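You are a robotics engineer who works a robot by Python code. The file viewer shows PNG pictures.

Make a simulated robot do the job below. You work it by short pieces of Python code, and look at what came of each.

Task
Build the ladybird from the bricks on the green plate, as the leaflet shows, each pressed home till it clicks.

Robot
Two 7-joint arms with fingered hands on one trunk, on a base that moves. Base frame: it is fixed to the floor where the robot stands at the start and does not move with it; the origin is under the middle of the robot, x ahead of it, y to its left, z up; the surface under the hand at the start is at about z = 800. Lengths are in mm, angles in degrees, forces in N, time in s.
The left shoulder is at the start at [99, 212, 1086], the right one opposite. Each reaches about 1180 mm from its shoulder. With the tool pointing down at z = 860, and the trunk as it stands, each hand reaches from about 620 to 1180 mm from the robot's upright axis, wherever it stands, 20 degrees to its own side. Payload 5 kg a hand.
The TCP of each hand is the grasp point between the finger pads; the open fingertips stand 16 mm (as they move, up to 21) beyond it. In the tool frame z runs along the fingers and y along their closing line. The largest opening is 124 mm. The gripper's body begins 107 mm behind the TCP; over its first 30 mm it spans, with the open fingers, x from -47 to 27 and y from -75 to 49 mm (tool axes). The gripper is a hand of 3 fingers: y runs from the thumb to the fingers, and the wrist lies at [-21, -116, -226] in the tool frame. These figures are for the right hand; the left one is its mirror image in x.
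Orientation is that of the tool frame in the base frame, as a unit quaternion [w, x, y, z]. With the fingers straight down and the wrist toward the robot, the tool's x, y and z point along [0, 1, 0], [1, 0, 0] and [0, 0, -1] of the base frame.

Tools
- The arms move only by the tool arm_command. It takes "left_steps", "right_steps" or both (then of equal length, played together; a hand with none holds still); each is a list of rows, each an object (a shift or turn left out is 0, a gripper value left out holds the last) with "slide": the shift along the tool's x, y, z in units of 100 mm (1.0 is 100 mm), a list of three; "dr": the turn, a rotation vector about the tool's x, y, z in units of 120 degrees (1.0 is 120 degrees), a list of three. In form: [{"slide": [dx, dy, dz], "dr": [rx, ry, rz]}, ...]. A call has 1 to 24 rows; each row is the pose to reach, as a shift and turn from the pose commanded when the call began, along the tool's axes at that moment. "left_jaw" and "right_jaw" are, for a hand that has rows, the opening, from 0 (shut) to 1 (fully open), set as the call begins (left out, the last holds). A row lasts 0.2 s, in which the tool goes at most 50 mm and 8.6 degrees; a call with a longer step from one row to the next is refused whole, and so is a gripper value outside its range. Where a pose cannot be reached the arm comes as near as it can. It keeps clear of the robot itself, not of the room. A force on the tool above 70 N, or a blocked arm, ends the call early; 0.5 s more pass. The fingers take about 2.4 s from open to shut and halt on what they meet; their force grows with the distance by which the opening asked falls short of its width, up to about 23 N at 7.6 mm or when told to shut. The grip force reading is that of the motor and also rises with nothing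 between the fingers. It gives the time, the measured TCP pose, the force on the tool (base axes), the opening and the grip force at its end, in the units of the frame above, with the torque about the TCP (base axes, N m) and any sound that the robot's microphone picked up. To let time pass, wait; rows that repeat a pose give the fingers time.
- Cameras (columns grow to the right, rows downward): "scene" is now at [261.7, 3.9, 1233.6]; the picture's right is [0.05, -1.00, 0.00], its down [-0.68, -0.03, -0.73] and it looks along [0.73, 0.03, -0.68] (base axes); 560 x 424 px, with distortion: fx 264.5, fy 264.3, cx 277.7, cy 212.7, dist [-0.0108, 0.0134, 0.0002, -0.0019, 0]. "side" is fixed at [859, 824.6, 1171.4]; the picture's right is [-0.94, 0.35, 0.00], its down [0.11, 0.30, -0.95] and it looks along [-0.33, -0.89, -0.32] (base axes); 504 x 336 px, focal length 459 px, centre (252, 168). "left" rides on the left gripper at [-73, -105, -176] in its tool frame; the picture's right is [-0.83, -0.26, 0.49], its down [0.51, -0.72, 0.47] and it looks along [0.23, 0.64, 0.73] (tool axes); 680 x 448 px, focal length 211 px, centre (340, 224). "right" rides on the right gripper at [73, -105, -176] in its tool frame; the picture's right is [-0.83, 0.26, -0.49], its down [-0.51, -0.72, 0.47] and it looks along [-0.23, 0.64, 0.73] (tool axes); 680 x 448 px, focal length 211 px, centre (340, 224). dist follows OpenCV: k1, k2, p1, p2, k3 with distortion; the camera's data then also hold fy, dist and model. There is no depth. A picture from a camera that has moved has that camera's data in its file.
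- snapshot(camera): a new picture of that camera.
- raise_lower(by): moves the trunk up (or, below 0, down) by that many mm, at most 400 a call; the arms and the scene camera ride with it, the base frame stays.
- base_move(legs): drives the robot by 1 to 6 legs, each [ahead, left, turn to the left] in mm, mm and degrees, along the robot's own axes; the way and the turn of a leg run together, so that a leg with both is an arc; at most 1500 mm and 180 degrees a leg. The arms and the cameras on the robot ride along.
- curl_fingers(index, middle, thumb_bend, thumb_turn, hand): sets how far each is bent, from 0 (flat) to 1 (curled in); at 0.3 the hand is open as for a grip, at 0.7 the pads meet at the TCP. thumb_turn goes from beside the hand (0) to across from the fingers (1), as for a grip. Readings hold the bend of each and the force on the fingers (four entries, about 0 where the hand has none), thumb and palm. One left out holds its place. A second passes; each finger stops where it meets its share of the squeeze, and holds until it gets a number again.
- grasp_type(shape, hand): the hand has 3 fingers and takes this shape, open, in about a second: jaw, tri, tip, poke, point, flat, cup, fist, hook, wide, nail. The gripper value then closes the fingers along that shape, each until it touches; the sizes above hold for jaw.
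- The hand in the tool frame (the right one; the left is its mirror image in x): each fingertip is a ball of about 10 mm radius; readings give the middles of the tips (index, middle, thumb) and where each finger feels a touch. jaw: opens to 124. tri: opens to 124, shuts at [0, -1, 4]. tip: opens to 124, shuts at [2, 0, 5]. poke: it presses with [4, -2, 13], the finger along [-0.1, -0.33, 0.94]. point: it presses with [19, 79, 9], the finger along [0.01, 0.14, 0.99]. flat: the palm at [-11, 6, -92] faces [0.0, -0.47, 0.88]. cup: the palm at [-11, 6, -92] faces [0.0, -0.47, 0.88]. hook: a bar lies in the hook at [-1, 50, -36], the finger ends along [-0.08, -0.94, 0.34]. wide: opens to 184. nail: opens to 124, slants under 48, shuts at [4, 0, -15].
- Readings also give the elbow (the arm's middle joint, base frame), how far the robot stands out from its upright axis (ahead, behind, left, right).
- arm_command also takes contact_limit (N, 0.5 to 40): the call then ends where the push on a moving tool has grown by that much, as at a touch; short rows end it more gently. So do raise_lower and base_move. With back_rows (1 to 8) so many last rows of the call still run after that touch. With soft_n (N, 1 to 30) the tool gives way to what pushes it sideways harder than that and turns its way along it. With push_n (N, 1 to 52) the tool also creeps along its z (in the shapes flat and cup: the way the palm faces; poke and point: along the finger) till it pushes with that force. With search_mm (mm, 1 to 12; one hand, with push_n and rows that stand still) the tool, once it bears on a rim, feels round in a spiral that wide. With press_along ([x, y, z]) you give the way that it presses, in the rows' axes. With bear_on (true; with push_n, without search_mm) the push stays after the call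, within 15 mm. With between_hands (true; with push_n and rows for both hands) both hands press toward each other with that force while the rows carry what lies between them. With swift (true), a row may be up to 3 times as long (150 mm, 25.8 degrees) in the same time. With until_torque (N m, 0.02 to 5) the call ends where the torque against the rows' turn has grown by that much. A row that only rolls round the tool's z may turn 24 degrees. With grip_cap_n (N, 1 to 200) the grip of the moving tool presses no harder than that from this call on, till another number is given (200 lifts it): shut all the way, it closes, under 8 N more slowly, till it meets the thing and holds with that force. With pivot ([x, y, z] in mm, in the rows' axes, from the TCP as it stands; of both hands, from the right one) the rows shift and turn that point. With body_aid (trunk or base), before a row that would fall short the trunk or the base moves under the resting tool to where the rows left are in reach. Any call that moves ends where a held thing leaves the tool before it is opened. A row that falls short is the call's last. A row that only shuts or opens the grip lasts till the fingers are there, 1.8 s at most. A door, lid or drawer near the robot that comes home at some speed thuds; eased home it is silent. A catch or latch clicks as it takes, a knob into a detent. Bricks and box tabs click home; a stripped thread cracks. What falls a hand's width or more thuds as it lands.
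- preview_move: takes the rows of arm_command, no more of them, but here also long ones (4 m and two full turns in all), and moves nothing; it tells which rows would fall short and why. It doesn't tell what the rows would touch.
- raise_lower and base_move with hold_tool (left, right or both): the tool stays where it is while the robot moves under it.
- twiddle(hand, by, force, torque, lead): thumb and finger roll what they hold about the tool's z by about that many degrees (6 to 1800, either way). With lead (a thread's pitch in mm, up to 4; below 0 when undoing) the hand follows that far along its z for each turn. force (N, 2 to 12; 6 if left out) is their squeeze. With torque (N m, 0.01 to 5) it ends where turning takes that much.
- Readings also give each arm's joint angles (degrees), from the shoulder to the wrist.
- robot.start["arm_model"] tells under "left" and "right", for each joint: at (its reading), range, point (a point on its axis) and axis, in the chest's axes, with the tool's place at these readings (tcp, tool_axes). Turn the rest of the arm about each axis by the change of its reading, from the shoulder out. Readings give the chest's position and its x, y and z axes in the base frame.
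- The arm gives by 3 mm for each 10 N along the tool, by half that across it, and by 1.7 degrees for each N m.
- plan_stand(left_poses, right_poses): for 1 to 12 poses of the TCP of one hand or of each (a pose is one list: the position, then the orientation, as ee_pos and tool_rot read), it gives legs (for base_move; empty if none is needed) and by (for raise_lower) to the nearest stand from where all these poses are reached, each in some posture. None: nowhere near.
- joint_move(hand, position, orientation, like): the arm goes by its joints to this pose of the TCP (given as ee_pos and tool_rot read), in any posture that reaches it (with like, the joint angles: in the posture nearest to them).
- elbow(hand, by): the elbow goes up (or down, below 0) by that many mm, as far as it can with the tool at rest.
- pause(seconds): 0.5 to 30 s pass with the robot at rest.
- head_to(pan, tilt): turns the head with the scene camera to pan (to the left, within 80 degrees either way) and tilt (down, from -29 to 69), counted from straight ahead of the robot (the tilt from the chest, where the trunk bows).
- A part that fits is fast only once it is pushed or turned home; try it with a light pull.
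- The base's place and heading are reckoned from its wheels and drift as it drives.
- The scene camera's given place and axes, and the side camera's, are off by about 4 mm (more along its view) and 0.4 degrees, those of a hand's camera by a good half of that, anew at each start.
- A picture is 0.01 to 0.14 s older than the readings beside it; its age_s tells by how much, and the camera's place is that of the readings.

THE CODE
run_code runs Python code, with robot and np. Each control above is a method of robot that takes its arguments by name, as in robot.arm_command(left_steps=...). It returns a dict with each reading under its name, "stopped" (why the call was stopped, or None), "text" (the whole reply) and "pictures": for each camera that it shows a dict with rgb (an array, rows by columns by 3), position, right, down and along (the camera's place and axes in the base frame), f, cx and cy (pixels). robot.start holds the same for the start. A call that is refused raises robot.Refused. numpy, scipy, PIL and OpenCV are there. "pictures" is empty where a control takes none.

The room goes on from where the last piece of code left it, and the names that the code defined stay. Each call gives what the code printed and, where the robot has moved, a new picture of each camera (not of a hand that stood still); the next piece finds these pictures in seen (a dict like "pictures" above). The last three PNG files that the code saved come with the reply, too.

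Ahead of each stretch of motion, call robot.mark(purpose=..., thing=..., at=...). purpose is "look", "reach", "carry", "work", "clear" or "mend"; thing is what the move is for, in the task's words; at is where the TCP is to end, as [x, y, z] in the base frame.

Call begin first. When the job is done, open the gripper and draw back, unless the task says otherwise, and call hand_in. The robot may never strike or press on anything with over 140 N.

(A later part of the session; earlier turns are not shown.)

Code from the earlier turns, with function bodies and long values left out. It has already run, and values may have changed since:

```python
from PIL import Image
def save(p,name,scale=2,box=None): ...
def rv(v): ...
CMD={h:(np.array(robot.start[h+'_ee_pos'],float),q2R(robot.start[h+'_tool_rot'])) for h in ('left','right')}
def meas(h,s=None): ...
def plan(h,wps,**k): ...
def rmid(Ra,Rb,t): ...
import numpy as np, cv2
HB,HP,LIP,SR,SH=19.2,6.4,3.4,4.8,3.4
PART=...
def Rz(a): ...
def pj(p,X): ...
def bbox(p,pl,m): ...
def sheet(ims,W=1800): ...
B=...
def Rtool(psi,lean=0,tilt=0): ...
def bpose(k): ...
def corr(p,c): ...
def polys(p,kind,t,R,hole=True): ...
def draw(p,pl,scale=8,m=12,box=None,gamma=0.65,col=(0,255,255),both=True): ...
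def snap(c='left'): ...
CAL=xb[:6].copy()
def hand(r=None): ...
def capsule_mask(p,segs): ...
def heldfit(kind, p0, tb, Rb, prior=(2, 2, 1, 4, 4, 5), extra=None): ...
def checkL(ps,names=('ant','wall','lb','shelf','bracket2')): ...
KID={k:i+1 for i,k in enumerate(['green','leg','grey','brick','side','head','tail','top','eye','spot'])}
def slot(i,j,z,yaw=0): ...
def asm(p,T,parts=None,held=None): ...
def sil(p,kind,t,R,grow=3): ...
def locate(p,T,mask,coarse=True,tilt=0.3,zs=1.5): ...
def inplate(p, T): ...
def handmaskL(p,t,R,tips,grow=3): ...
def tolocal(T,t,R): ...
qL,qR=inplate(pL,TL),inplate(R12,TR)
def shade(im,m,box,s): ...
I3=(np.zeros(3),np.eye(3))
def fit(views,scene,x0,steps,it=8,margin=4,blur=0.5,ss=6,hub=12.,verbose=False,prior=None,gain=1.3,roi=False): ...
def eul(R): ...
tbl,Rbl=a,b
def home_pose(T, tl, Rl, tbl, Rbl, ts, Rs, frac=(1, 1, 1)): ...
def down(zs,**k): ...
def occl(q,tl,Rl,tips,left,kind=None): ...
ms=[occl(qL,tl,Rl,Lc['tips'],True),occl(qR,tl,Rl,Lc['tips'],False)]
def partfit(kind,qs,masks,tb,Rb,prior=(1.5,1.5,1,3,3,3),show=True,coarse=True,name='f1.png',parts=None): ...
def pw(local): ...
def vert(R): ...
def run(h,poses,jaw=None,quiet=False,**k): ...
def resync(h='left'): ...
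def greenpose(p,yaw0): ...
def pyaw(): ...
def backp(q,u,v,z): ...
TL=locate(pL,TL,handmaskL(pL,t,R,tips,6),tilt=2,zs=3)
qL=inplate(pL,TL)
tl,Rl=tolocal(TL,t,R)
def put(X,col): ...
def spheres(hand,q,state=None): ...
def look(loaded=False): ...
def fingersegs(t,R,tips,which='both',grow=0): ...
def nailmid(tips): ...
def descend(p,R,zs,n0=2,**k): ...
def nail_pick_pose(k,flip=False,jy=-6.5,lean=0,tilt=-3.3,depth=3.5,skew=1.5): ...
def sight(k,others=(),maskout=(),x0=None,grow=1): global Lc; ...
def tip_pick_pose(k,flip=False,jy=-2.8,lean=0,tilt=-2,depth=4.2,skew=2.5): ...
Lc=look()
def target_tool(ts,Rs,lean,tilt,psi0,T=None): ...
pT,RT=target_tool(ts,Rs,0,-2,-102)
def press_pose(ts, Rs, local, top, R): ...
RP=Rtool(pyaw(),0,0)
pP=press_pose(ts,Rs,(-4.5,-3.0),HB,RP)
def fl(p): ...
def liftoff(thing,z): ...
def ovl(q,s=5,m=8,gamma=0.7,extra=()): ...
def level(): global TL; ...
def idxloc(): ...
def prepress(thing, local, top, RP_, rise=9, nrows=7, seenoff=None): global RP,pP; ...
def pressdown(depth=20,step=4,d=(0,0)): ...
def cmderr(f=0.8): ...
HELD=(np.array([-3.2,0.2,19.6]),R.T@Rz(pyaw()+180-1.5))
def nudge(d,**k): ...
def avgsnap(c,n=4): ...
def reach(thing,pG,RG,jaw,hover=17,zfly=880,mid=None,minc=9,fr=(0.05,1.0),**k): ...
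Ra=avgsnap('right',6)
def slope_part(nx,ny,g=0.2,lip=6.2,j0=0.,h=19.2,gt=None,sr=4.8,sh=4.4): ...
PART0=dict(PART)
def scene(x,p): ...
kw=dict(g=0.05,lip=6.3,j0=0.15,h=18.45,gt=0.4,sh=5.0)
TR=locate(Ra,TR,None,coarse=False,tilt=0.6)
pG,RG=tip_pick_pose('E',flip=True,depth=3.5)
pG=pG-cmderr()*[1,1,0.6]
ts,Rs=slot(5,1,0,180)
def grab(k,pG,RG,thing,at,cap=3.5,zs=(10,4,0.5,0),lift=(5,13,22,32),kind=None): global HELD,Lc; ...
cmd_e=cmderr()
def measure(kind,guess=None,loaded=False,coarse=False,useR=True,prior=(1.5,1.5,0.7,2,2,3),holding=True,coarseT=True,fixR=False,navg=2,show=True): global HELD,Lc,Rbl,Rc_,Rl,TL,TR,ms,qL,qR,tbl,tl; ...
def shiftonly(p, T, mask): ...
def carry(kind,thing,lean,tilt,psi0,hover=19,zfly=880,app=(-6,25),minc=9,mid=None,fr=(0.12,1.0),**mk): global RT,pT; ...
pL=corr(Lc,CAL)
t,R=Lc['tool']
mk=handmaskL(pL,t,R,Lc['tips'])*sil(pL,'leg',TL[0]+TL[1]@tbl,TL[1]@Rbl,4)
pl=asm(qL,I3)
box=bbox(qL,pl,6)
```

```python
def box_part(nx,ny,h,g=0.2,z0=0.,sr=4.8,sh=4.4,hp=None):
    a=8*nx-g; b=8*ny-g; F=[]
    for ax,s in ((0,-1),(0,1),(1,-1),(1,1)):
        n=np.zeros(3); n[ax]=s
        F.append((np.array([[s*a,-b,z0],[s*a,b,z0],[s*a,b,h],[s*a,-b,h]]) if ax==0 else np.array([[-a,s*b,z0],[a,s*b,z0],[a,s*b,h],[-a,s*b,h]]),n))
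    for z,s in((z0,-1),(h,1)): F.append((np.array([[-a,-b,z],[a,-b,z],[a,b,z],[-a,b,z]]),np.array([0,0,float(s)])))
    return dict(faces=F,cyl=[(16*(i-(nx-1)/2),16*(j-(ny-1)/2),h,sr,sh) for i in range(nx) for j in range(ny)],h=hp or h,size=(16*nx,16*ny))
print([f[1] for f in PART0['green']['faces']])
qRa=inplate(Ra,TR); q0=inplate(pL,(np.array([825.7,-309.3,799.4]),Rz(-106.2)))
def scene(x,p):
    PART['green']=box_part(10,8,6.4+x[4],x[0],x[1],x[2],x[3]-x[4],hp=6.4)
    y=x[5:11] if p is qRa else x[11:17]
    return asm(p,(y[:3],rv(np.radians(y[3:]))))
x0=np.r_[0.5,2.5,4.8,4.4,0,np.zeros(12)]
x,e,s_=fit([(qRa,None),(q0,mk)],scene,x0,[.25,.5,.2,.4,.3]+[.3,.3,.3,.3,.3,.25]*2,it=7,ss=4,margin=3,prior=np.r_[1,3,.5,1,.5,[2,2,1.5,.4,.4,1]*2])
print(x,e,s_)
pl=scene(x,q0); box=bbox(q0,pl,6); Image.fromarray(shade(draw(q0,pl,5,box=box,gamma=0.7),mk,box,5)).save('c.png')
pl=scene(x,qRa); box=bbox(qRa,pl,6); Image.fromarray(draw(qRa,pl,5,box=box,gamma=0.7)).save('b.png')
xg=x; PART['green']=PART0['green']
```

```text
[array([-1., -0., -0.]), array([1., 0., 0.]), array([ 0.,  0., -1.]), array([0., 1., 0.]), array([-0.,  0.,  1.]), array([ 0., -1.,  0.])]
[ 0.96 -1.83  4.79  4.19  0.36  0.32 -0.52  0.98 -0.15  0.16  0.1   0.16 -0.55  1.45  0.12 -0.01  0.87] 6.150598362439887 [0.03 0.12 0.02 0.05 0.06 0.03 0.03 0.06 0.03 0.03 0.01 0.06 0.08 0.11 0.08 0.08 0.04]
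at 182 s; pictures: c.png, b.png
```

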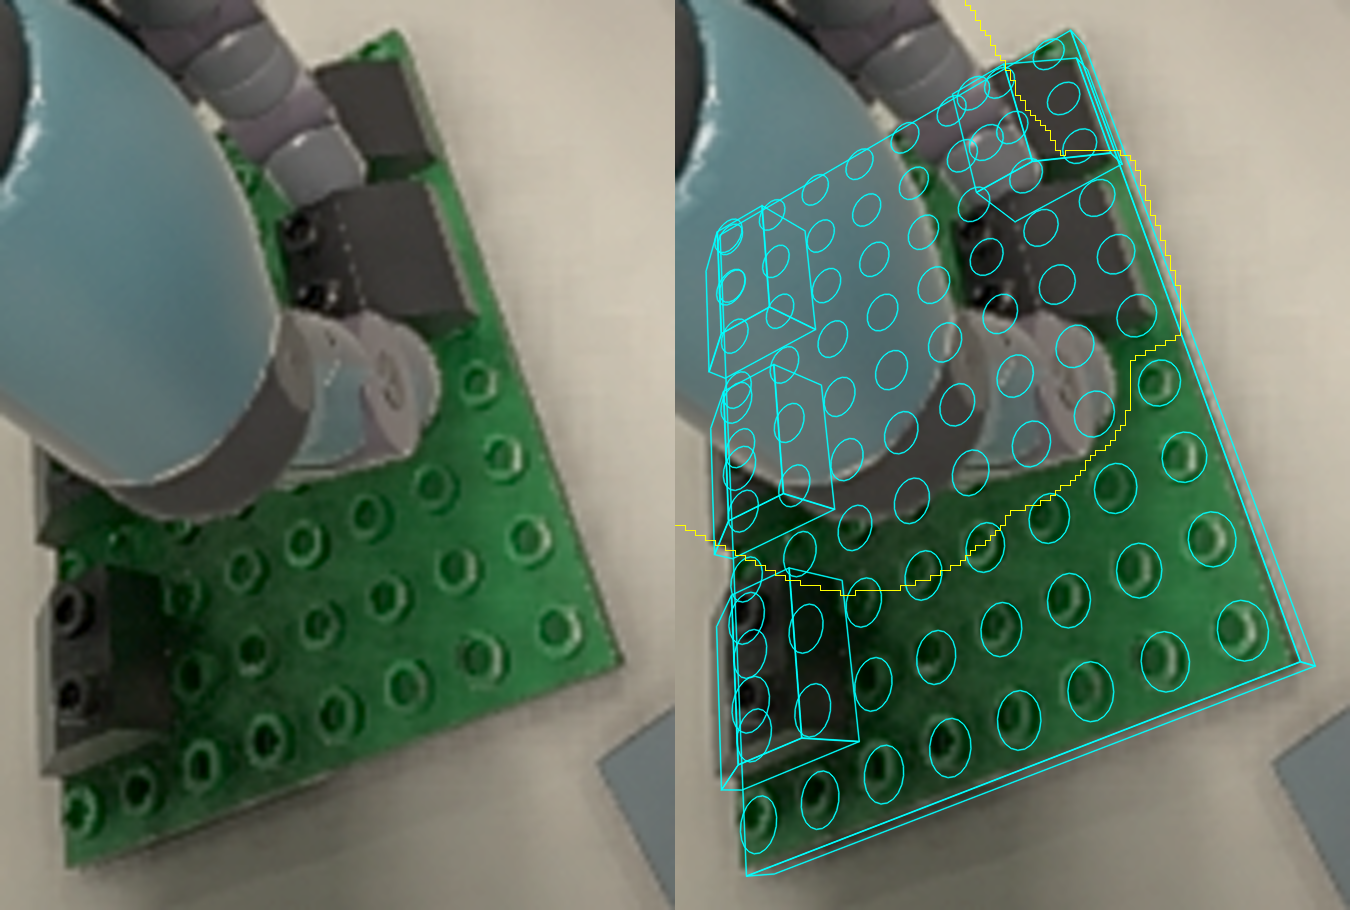

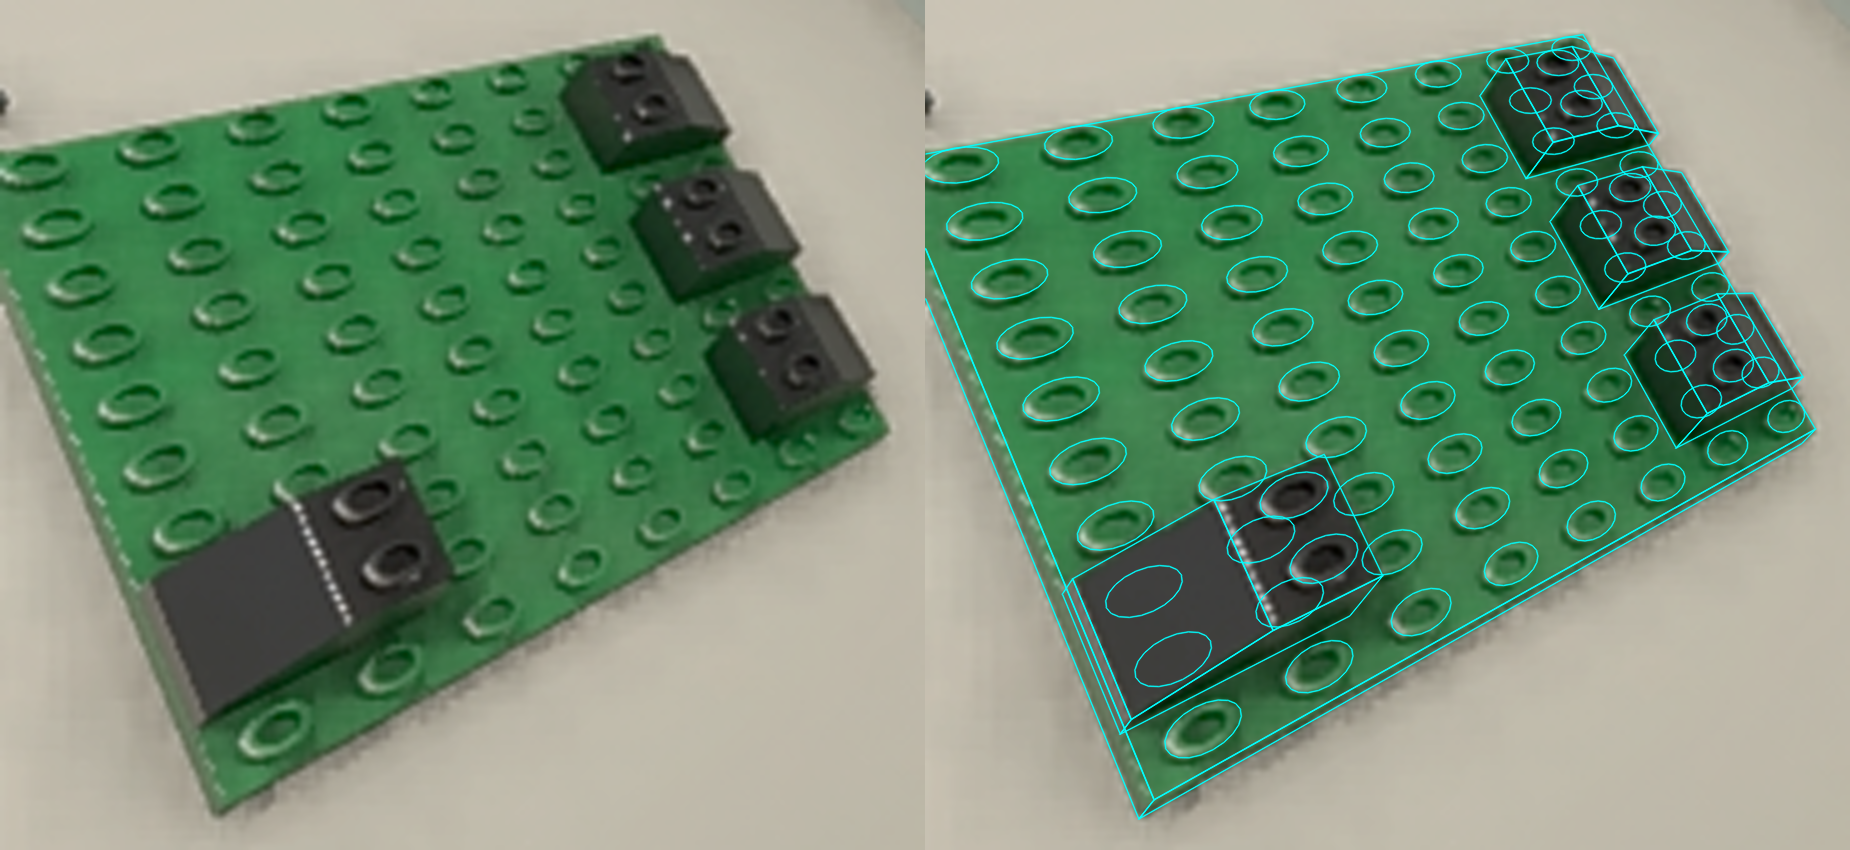

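```python
PART['green']=box_part(10,8,6.4,0.4,0.,4.8,4.4)
print(sorted(set(k for k,u in polys(q0,'green',np.zeros(3),np.eye(3)))),KID)
_asm=asm
def asm2(p,T,merge=False,halo=2.5,parts=None):
    t,R=T; out=_asm(p,T,parts); o=100*KID['green']
    if merge: out=[(o if o<=k<o+6 else k,u) for k,u in out]
    if halo:
        a,b=80+halo,64+halo; C=np.array([[-a,-b,0],[a,-b,0],[a,b,0],[-a,b,0]],float)
        out=[(4999,pj(p,t+C@R.T))]+out
    return out
def locate(p,T,mask,coarse=True,tilt=0.3,zs=1.5,quiet=False):
    def mk(T): return lambda x:(T[0]+x[:3],rv(np.radians(x[3:6]))@T[1])
    if coarse:
        m=mk(T); x,e,s_=fit([(p,mask)],lambda x,p:asm2(p,m(np.r_[x[:2],0,0,0,x[2]]),True,0),np.zeros(3),[.8,.8,.5],blur=1.4,it=7,ss=3,hub=25,margin=5); T=m(np.r_[x[:2],0,0,0,x[2]])
    m=mk(T); x,e,s_=fit([(p,mask)],lambda x,p:asm2(p,m(x),True,0),np.zeros(6),[.35,.35,.35,.3,.3,.25],it=6,ss=4,margin=3,prior=[3,3,zs,tilt,tilt,2]); T=m(x)
    if not quiet: print('   plate (silhouette)',T[0],'yaw %.2f'%np.degrees(np.arctan2(T[1][1,0],T[1][0,0])),'tilt',np.degrees(T[1][:2,2]),'rms %.1f'%e)
    m=mk(T); x,e,s_=fit([(p,mask)],lambda x,p:asm2(p,m(x)),np.zeros(6),[.3,.3,.3,.3,.3,.25],it=5,ss=4,margin=2,prior=[1,1,zs,tilt,tilt,1]); T=m(x)
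    print('   plate',T[0],'yaw %.2f'%np.degrees(np.arctan2(T[1][1,0],T[1][0,0])),'tilt',np.degrees(T[1][:2,2]),'rms %.1f'%e)
    return T
T2=locate(pL,(np.array([825.7,-309.3,799.4]),Rz(-106.2)),mk)
q=inplate(pL,T2); pl=asm(q,I3); box=bbox(q,pl,6); Image.fromarray(shade(draw(q,pl,5,box=box,gamma=0.7),mk,box,5)).save('c.png')
T3=locate(Ra,TR,None,tilt=0.6); print(TR[0])
```

```text
[0, 2, 5, np.int64(10), np.int64(11), 14, 30, 31, 32] {'green': 1, 'leg': 2, 'grey': 3, 'brick': 4, 'side': 5, 'head': 6, 'tail': 7, 'top': 8, 'eye': 9, 'spot': 10}
   plate (silhouette) [ 826.67 -310.65  799.52] yaw -105.47 tilt [ 0.7  -1.12] rms 6.5
   plate [ 827.1  -311.79  798.77] yaw -105.73 tilt [ 0.38 -0.05] rms 6.4
   plate (silhouette) [ 826.66 -315.16  801.4 ] yaw -106.33 tilt [0.07 0.21] rms 6.2
   plate [ 826.53 -315.18  801.61] yaw -106.36 tilt [0.07 0.25] rms 6.0
[ 826.8  -315.11  801.18]
at 182 s; pictures: c.png
```

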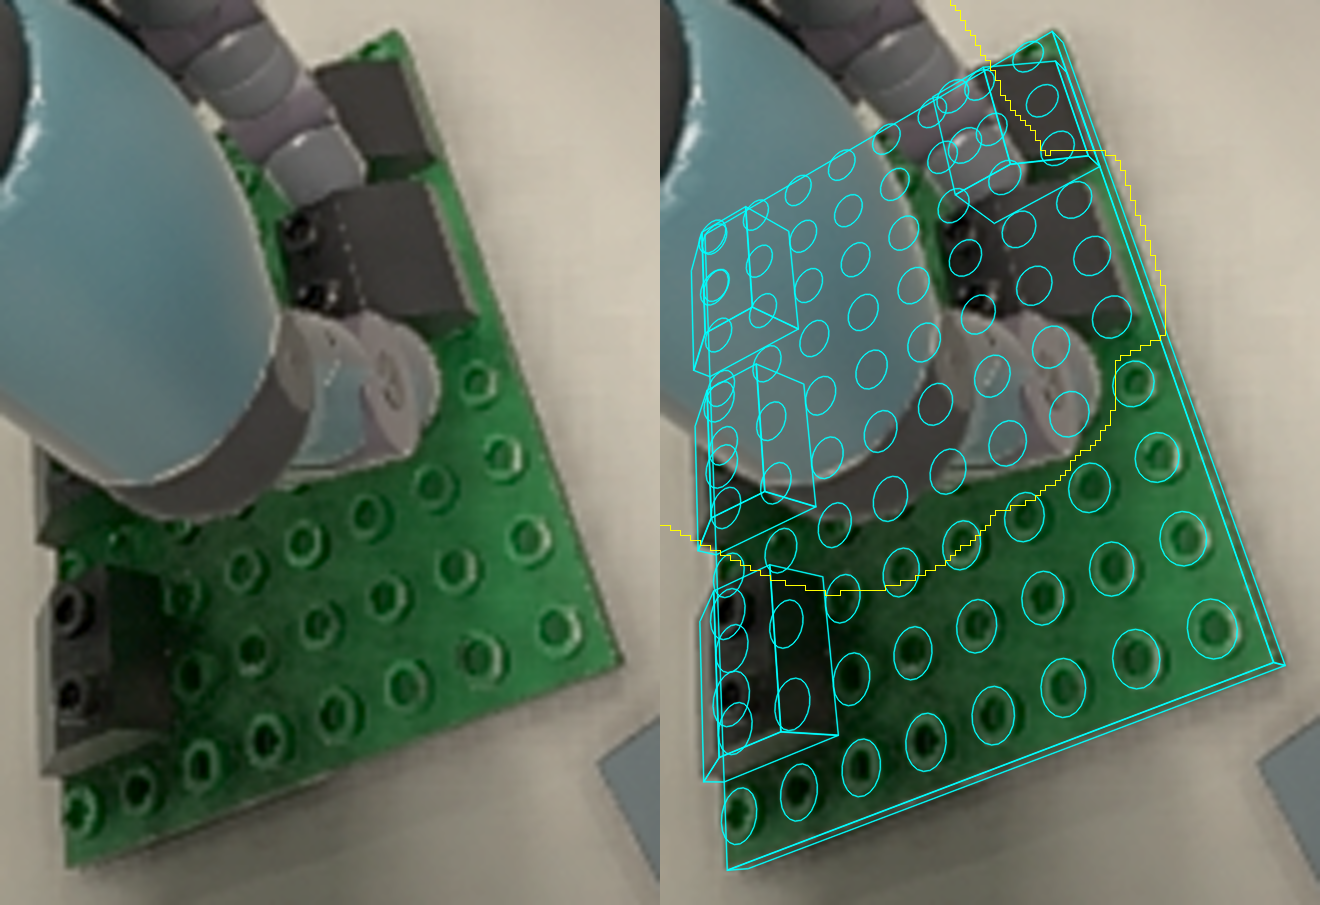

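```python
TR=T3
def shiftonly(p,T,mask):
    m=lambda x:(T[0]+T[1]@np.r_[x[:2],0],T[1]@Rz(x[2]))
    x,e,s_=fit([(p,mask)],lambda x,p:asm2(p,m(x),True,0),np.zeros(3),[.8,.8,.5],blur=1.4,it=5,ss=3,hub=25,margin=4)
    x,e,s_=fit([(p,mask)],lambda x,p:asm2(p,m(x)),x,[.3,.3,.25],it=6,ss=4,margin=2)
    print('   right: plate slid',x,'rms %.1f'%e); return m(x)
TL=T2
HELD=(np.array([-3.97,-1.76,20.39]),HELD[1])
measure('leg',fixR=True,coarse=True); print(HELD[0])
```

```text
plate (silhouette) [ 826.55 -310.96  799.51] yaw -105.63 tilt [ 0.65 -0.89] rms 6.6
   plate [ 826.9  -311.68  798.91] yaw -105.78 tilt [ 0.51 -0.24] rms 6.7
   right: plate slid [-0.   -0.11  0.06] rms 6.0
part offset [-3.87 -3.49 22.02] rot [ 0.1  -2.17  0.11] +- [0.07 0.05 0.1  0.28 0.45 0.18] rms 5.8 | tcp [-3.57  0.41 41.5 ]
[-4.12 -1.28 19.39]
at 182 s; pictures: f1.png
```

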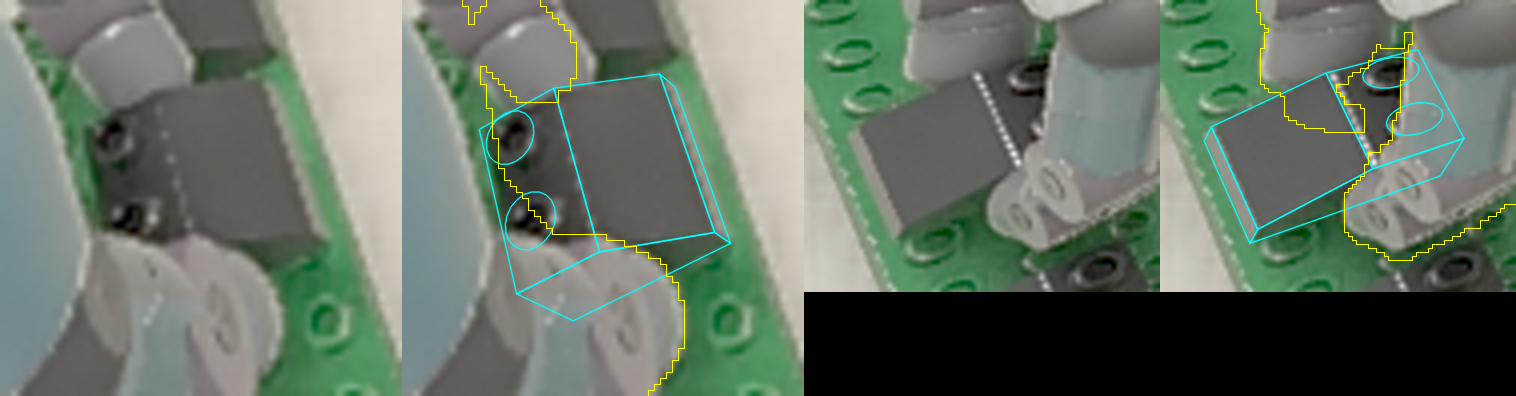

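```python
pHm,RHm=home_pose(TL,tl,Rl,tbl,Rbl,ts,Rs,frac=(0.3,0.4,1))
r=down([18,14.5,12.8])
measure('leg',fixR=True)
```

```text
t 182.6 left p [ 784.1 -300.9  838.2] err [-1.31  1.08  0.4 ] rot err [-0.03 -0.32  0.21] F [0.2, 0.1, -0.2] M [-0.06, 0.01, 0.05] w 24.8 g 3.7 
   q [124.4, 18.7, -90.7, 75.6, 119.2, -63.4, -54.8] elb [561.3, 166.7, 1072.6] stopped None ["left joints allow a turn about the tool's z of: [120.0, -220.0]"]
  tips [-1.9, 22.1, 6.0] [0.3, -25.8, 4.6] touch [[-0.5, 14.8, 5.4], None, [-0.1, -17.1, 3.6]] ff [4.0, 0.1, 0.0, 0.1, 4.1, 0.1] meanF None
  above home [-1.31  1.08 13.2 ]
   plate (silhouette) [ 827.34 -311.08  799.1 ] yaw -105.63 tilt [ 0.15 -0.36] rms 6.5
   plate [ 827.73 -311.68  798.66] yaw -105.73 tilt [-0.05  0.33] rms 6.6
   right: plate slid [-0.04 -0.14  0.05] rms 6.0
part offset [ 1.26  0.55 13.53] rot [ 1.03 -1.74 -2.26] +- [0.08 0.05 0.1  0.23 0.45 0.2 ] rms 6.1 | tcp [ 1.68  4.05 33.05]
at 183 s; pictures: scene, left, side, f1.png
```

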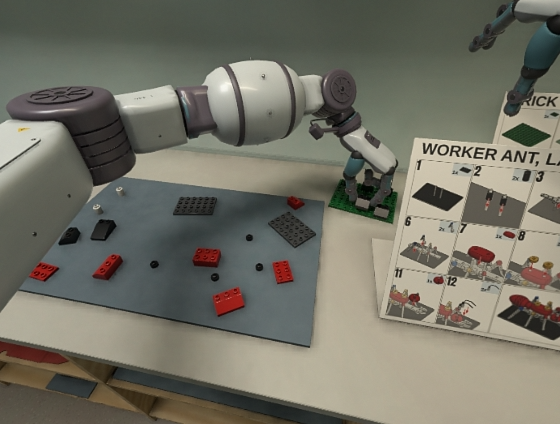

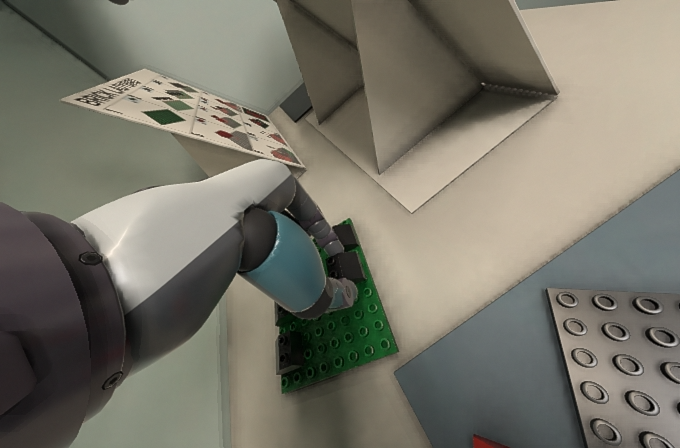

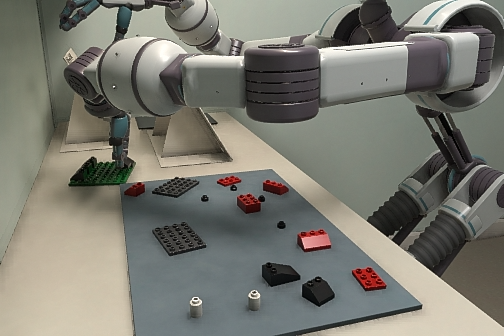

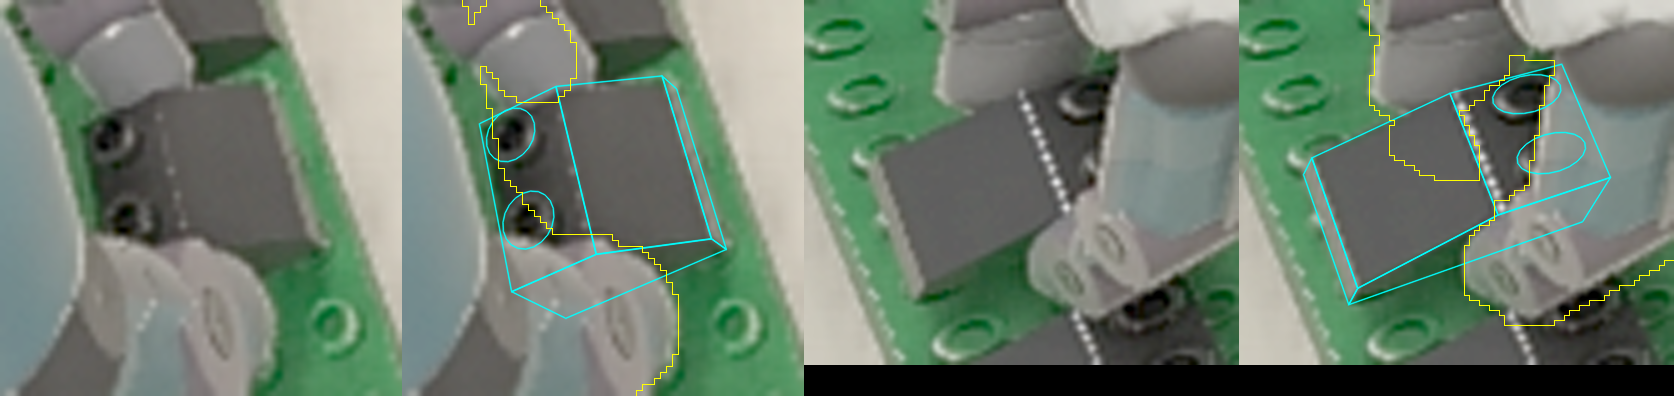

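```python
def adjust(d,yaw=0,**k):
    # shift the held part by d (plate axes) and turn it about its own middle
    p0,R0=CMD['left']; Rw=Rz(pyaw()); c=R0@HELD[0]; dR=Rz(yaw)
    r=run('left',[(p0+Rw@np.array(d,float)+c-dR@c,dR@R0)],**k); hand(r); return r
r=adjust([-2.0,-0.5,-0.5],1.6,jaw=0.238)
measure('leg',fixR=True,coarse=True)
```

```text
t 183.3 left p [ 784.8 -299.7  838.4] err [-0.7   0.13  1.1 ] rot err [-0.02 -0.3   0.11] F [-0.1, 0.5, -0.3] M [0.01, -0.03, 0.01] w 26.6 g 0.1 
   q [124.5, 19.2, -90.9, 76.4, 118.6, -62.3, -53.1] elb [562.5, 166.2, 1075.2] stopped None ["left joints allow a turn about the tool's z of: [120.0, -220.0]"]
  tips [-1.4, 23.8, 6.4] [0.3, -27.8, 4.3] touch [[-0.8, 14.7, 4.9], None, [0.2, -17.3, 3.9]] ff [0.2, 0.1, 0.0, 0.1, 0.4, 0.1] meanF None
   plate (silhouette) [ 827.47 -310.95  798.95] yaw -105.81 tilt [ 0.25 -0.03] rms 6.4
   plate [ 827.79 -311.29  798.71] yaw -105.83 tilt [0.13 0.45] rms 6.6
   right: plate slid [ 0.09 -0.04  0.04] rms 5.9
part offset [ 0.26  0.45 12.74] rot [ 0.93 -0.18 -0.36] +- [0.07 0.05 0.1  0.23 0.4  0.2 ] rms 6.3 | tcp [ 0.96  3.67 32.79]
at 183 s; pictures: scene, side, f1.png
```

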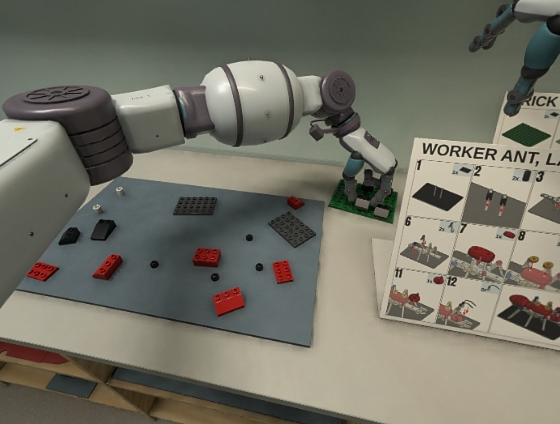

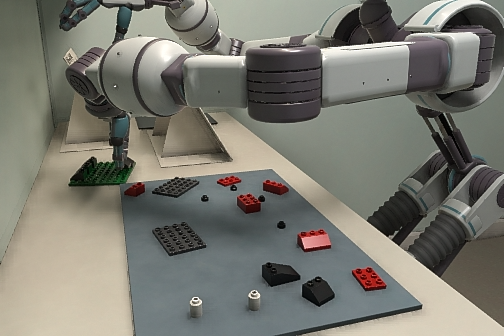

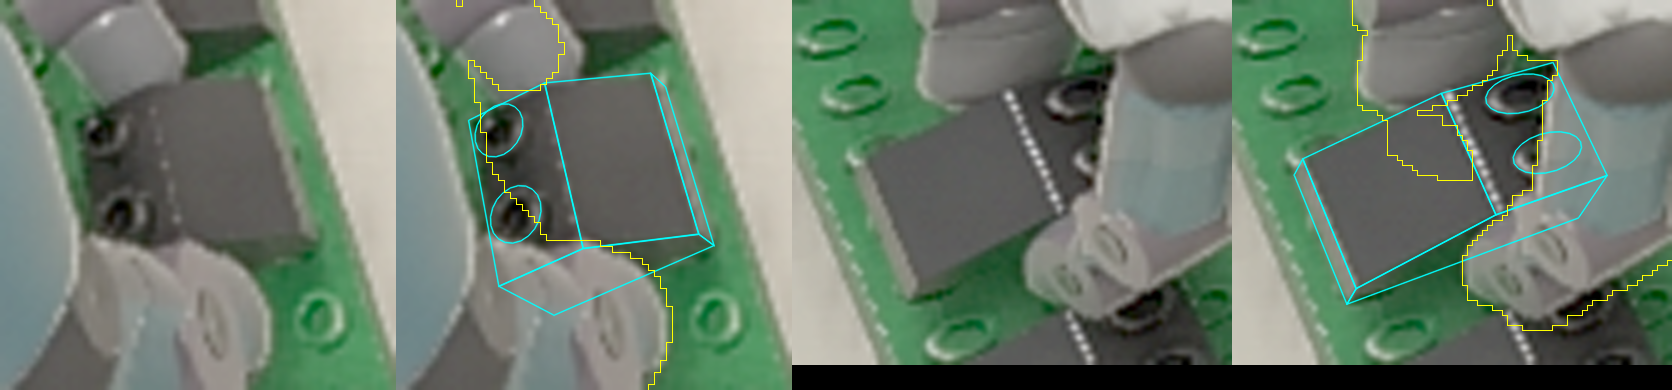

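```python
r=adjust([-0.1,-0.4,0],0,jaw=0.272)
measure('leg',guess=(ts+[0,0,4.2],Rs),holding=False,prior=(2.5,2.5,0.5,1,1,5))
```

```text
t 184.2 left p [ 784.  -298.6  838.3] err [-1.14  1.02  1.  ] rot err [-0.   -0.19  0.11] F [0.3, 0.4, 0.5] M [-0.03, 0.04, -0.02] w 32.3 g 0.1 
   q [124.7, 19.2, -91.6, 76.4, 119.2, -61.9, -53.5] elb [563.5, 166.7, 1077.2] stopped None ["left joints allow a turn about the tool's z of: [120.0, -220.0]"]
  tips [-0.7, 27.2, 6.5] [-0.1, -28.0, 4.9] touch [[-5.7, 33.7, 13.7], None, None] ff [0.8, 0.0, 0.0, 0.1, 0.0, 0.1] meanF None
   plate (silhouette) [ 826.26 -311.91  799.87] yaw -104.94 tilt [ 0.41 -0.65] rms 6.9
   plate [ 826.63 -312.75  799.28] yaw -105.17 tilt [0.26 0.14] rms 6.9
   right: plate slid [ 1.82 -0.24  0.57] rms 5.9
part offset [ 0.33 -0.64  5.66] rot [-8.54  0.06  0.23] +- [0.05 0.05 0.08 0.32 0.32 0.17] rms 5.3 | tcp [-2.09  3.68 31.59]
at 184 s; pictures: scene, left, side, f1.png
```

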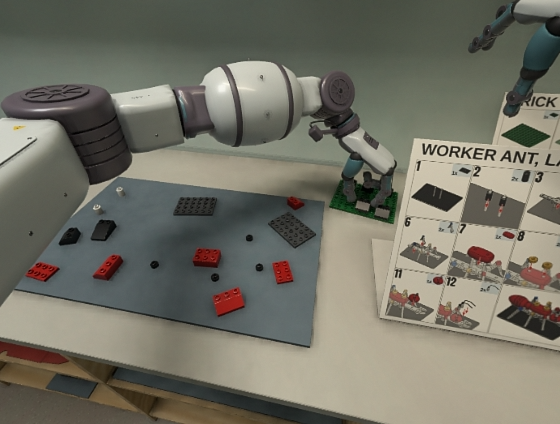

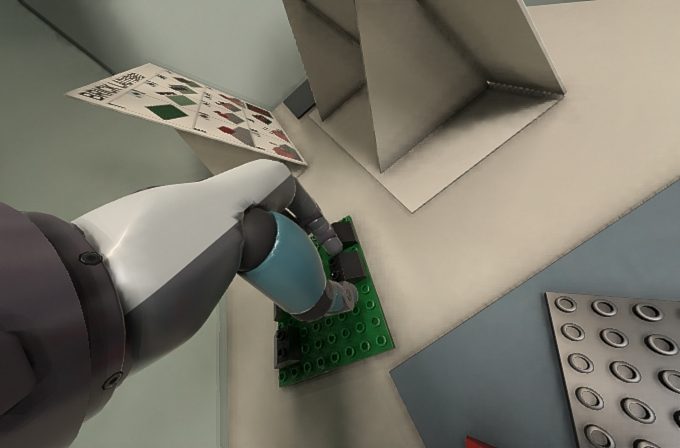

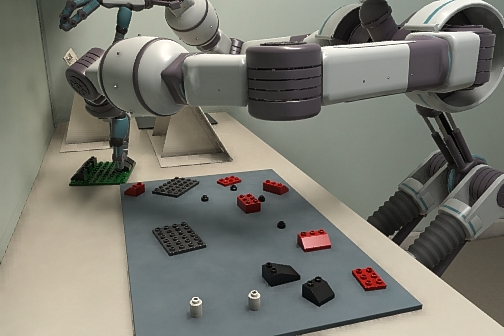

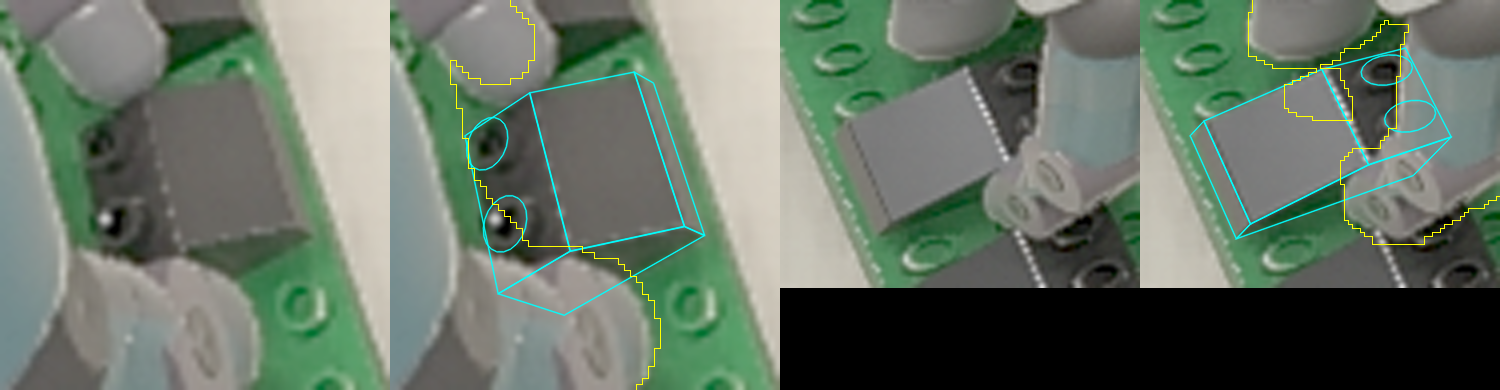

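```python
measure('leg',guess=(tbl,Rbl),holding=False,prior=(2.5,2.5,2,6,4,5),navg=3)
Image.fromarray(sheet([draw(q,polys(q,'leg',tbl,Rbl),8,box=bbox(q,polys(q,'leg',tbl,Rbl),22),gamma=0.6,both=False) for q in (qL,qR)])).save('b.png')
save(snap('side'),'c.png',scale=10,box=(60,130,150,195))
```

```text
plate (silhouette) [ 826.29 -312.17  799.66] yaw -105.07 tilt [ 0.33 -0.49] rms 6.6
   plate [ 826.52 -312.53  799.55] yaw -105.12 tilt [ 0.28 -0.03] rms 6.7
   right: plate slid [-0.02  0.   -0.  ] rms 5.7
part offset [ 0.31 -0.89  5.18] rot [-12.07  -0.22   0.36] +- [0.06 0.05 0.1  0.41 0.37 0.2 ] rms 5.4 | tcp [-2.05  3.8  31.27]
at 184 s; pictures: f1.png, b.png, c.png
```

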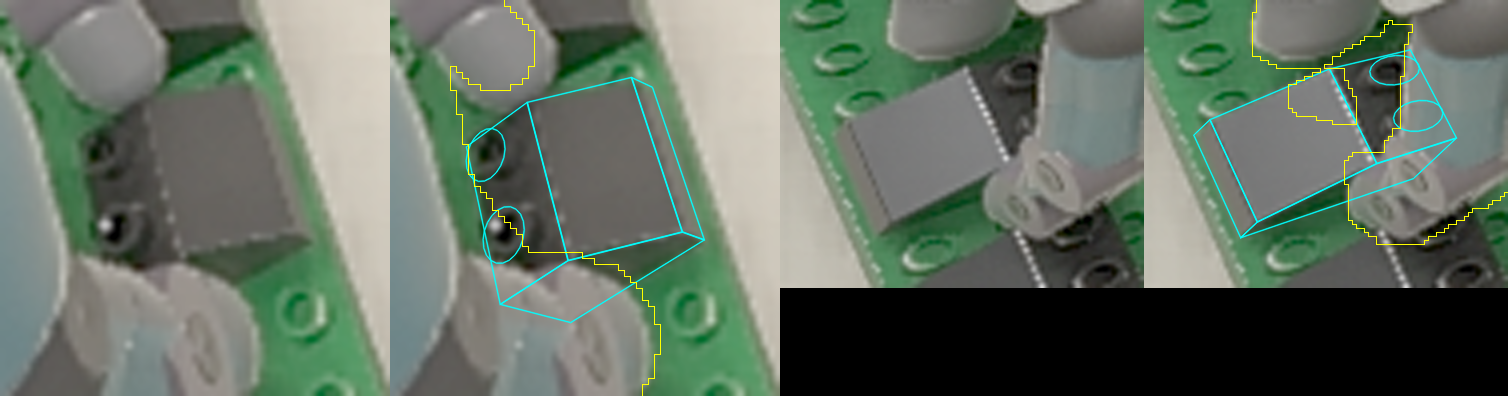

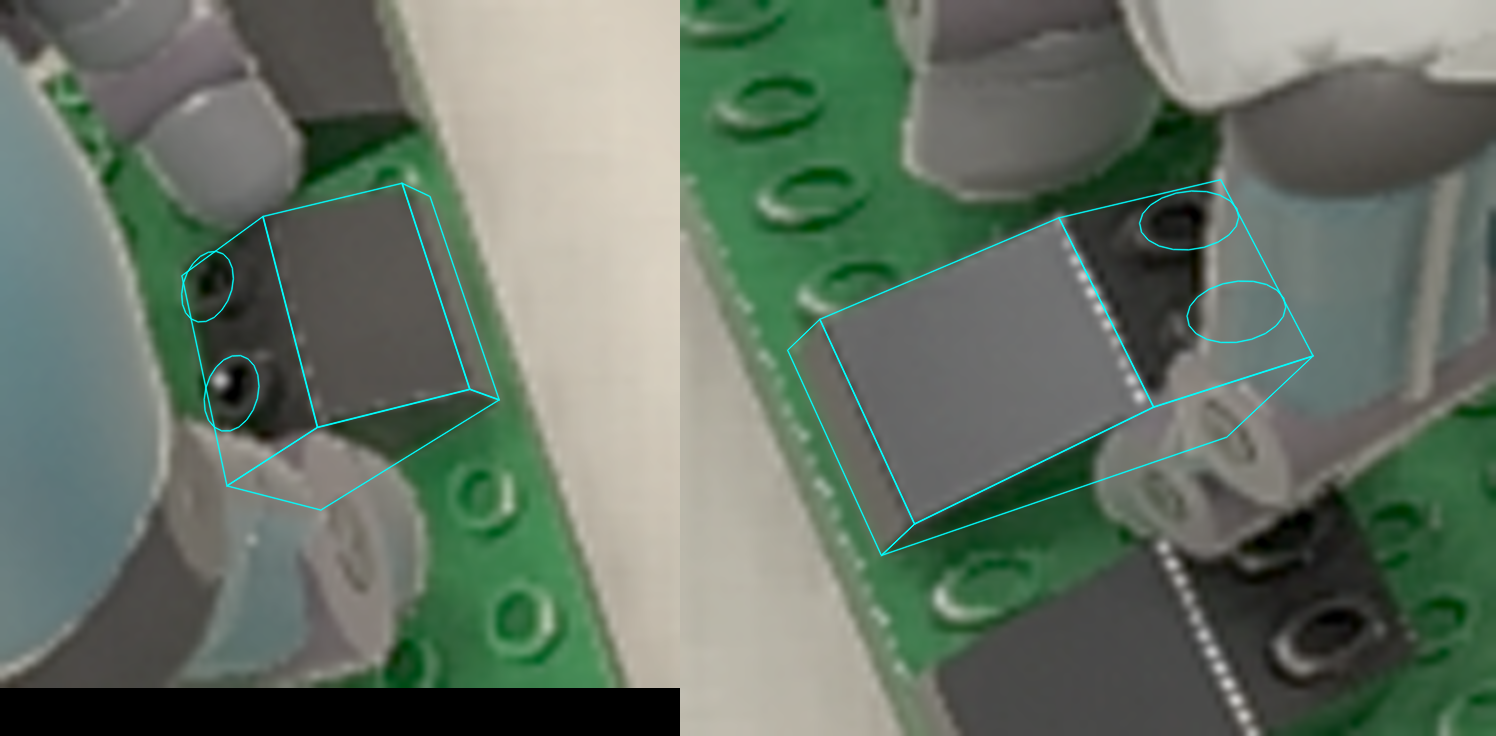

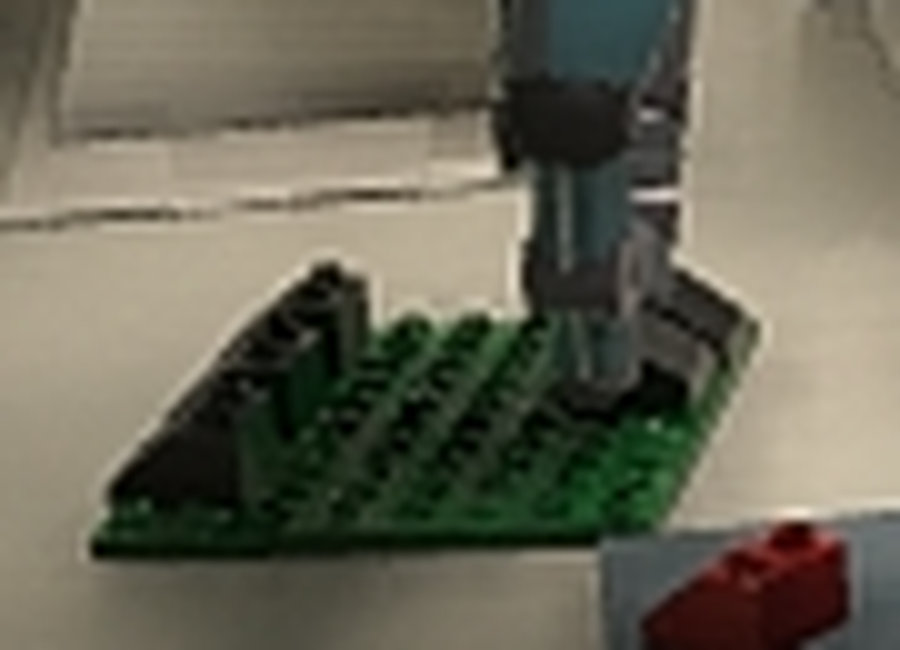

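```python
IDX=np.array([-4.1,5.0,4.8])
r=prepress('leg 5 (black slope)',(2.0,-6.0),HB,Rtool(pyaw(),0,0),rise=10)
r=run('left',[(pP+[0,0,z],RP) for z in (0,-2.5,-5)]); hand(r); print(idxloc())
measure('leg',guess=(ts+[0,0,4.2],Rs@rv([np.radians(4),0,0])),holding=False,loaded=True,prior=(2.5,2.5,2,6,4,5))
```

```text
touch pose [ 792.33 -296.47  846.3 ] err [-0.57  0.59  0.  ]
2 rows {'ant': (79, 7), 'lb': (183, 5), 'wall': (95, 10), 'shelf': (210, 14), 'bracket2': (141, 15)} right arm 176 elbow z 1082 q [125.  18. -92.  74. 120. -65. -56.] ikerr 0.2
t 187.1 left p [ 790.9 -295.6  851.1] err [-1.43  0.87  1.8 ] rot err [-0.26 -0.2   0.06] F [0.4, 1.0, -0.1] M [0.01, -0.01, -0.01] w 0.0 g 7.6 
   q [125.3, 18.1, -90.5, 74.0, 119.3, -65.6, -55.6] elb [563.5, 159.7, 1081.3] stopped None ["left joints allow a turn about the tool's z of: [120.0, -220.0]"]
  tips [-3.7, 7.6, 4.6] [-0.7, -8.1, 3.8] touch None ff [0.0, 0.1, 0.0, 0.0, 0.0, 0.1] meanF None
index at [-0.61 -5.3  40.35]
t 188.2 left p [ 791.5 -297.   845. ] err [-0.83 -0.53  3.7 ] rot err [ 0.    0.   -0.05] F [0.0, 0.1, 4.3] M [0.01, 0.02, 0.0] w 0.0 g 7.9 
   q [125.9, 17.9, -91.9, 73.8, 120.2, -65.1, -56.1] elb [565.7, 157.0, 1084.9] stopped None ["left joints allow a turn about the tool's z of: [120.0, -220.0]"]
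  tips [-3.5, 6.2, 4.5] [-0.4, -8.1, 4.1] touch None ff [0.1, 0.1, 0.0, 0.1, 0.0, 0.0] meanF None
[-0.38 -6.44 34.35]
   plate (silhouette) [ 826.23 -313.17  799.71] yaw -105.26 tilt [ 0.3  -0.26] rms 6.2
   plate [ 826.39 -313.52  799.41] yaw -105.38 tilt [0.16 0.18] rms 6.2
   right: plate slid [ 0.14 -0.78 -0.01] rms 6.1
part offset [ 0.32 -0.58  3.42] rot [-9.23  1.26 -0.09] +- [0.06 0.06 0.1  0.42 0.3  0.18] rms 5.6 | tcp [-6.4   9.93 38.74]
at 188 s; pictures: scene, left, side, f1.png
```

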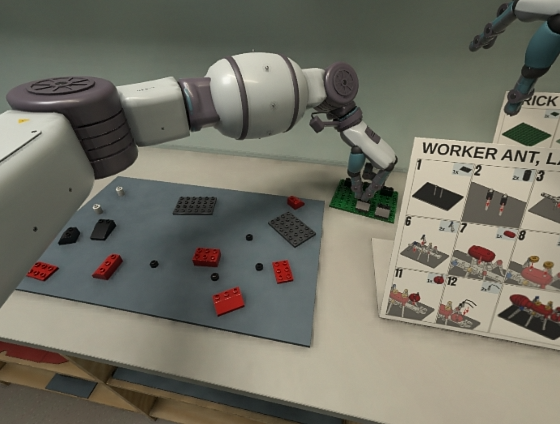

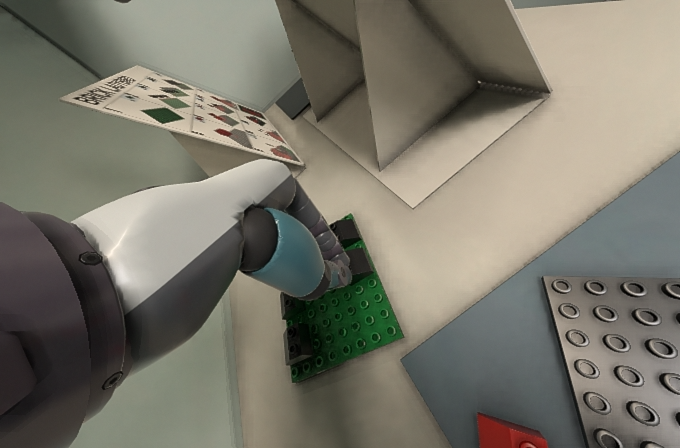

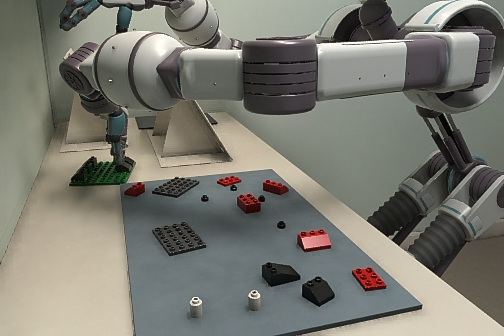

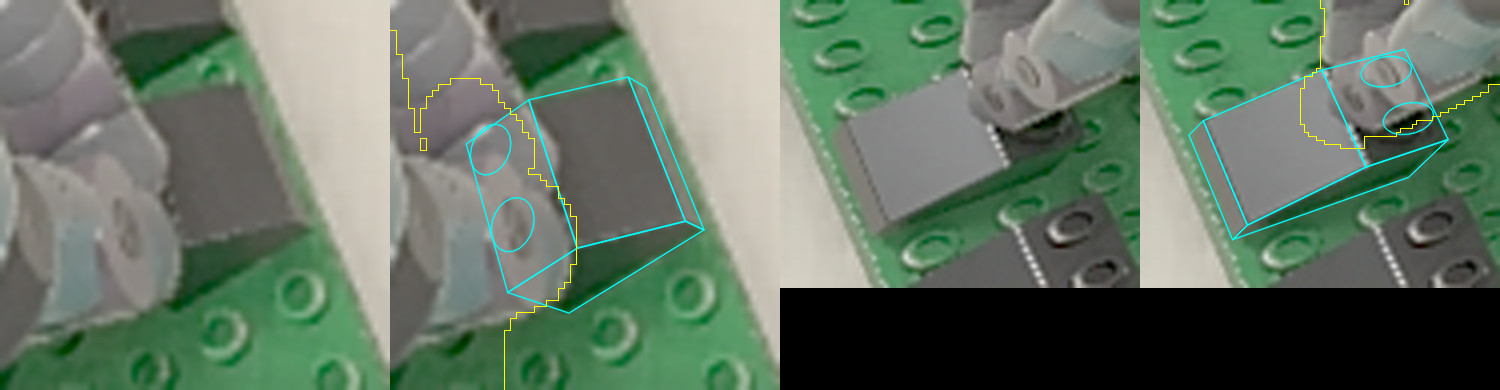

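```python
Rw=Rz(pyaw()); dj=Rw@np.array([-0.8,-2.8,0])
r=run('left',[(pP+dj*s+[0,0,z],RP) for z,s in ((-7,0.6),(-11,1),(-15,1),(-20,1))]); hand(r); print(idxloc())
measure('leg',guess=(ts+[0,0,1],Rs),holding=False,loaded=True,prior=(2.5,2.5,2,5,4,5))
```

```text
t 189.2 left p [ 788.7 -295.   842. ] err [-1.14 -0.05 15.7 ] rot err [-0.37 -0.18  0.31] F [0.0, 1.1, 28.2] M [-0.18, 0.16, 0.06] w 0.0 g 8.1 
   q [125.3, 18.2, -91.5, 74.3, 119.8, -64.6, -56.1] elb [565.0, 159.7, 1079.3] stopped None ["left joints allow a turn about the tool's z of: [120.0, -220.0]", 'heard: click']
  tips [-4.8, 4.5, 4.9] [0.1, -9.2, 4.1] touch [[-4.2, 6.4, 13.0], None, None] ff [36.4, 0.0, 0.1, 0.1, 0.0, 0.0] meanF None
[ 3.15 -1.94 31.22]
   plate (silhouette) [ 826.01 -312.36  799.35] yaw -105.13 tilt [ 0.4  -0.44] rms 6.3
   plate [ 826.22 -312.6   799.37] yaw -105.13 tilt [0.16 0.01] rms 6.3
   right: plate slid [ 0.28  0.05 -0.04] rms 6.0
part offset [ 0.07 -0.31  0.86] rot [-0.87  0.42 -0.14] +- [0.05 0.05 0.12 0.44 0.34 0.17] rms 5.7 | tcp [-6.77  7.08 35.86]
at 189 s; pictures: scene, side, f1.png
```

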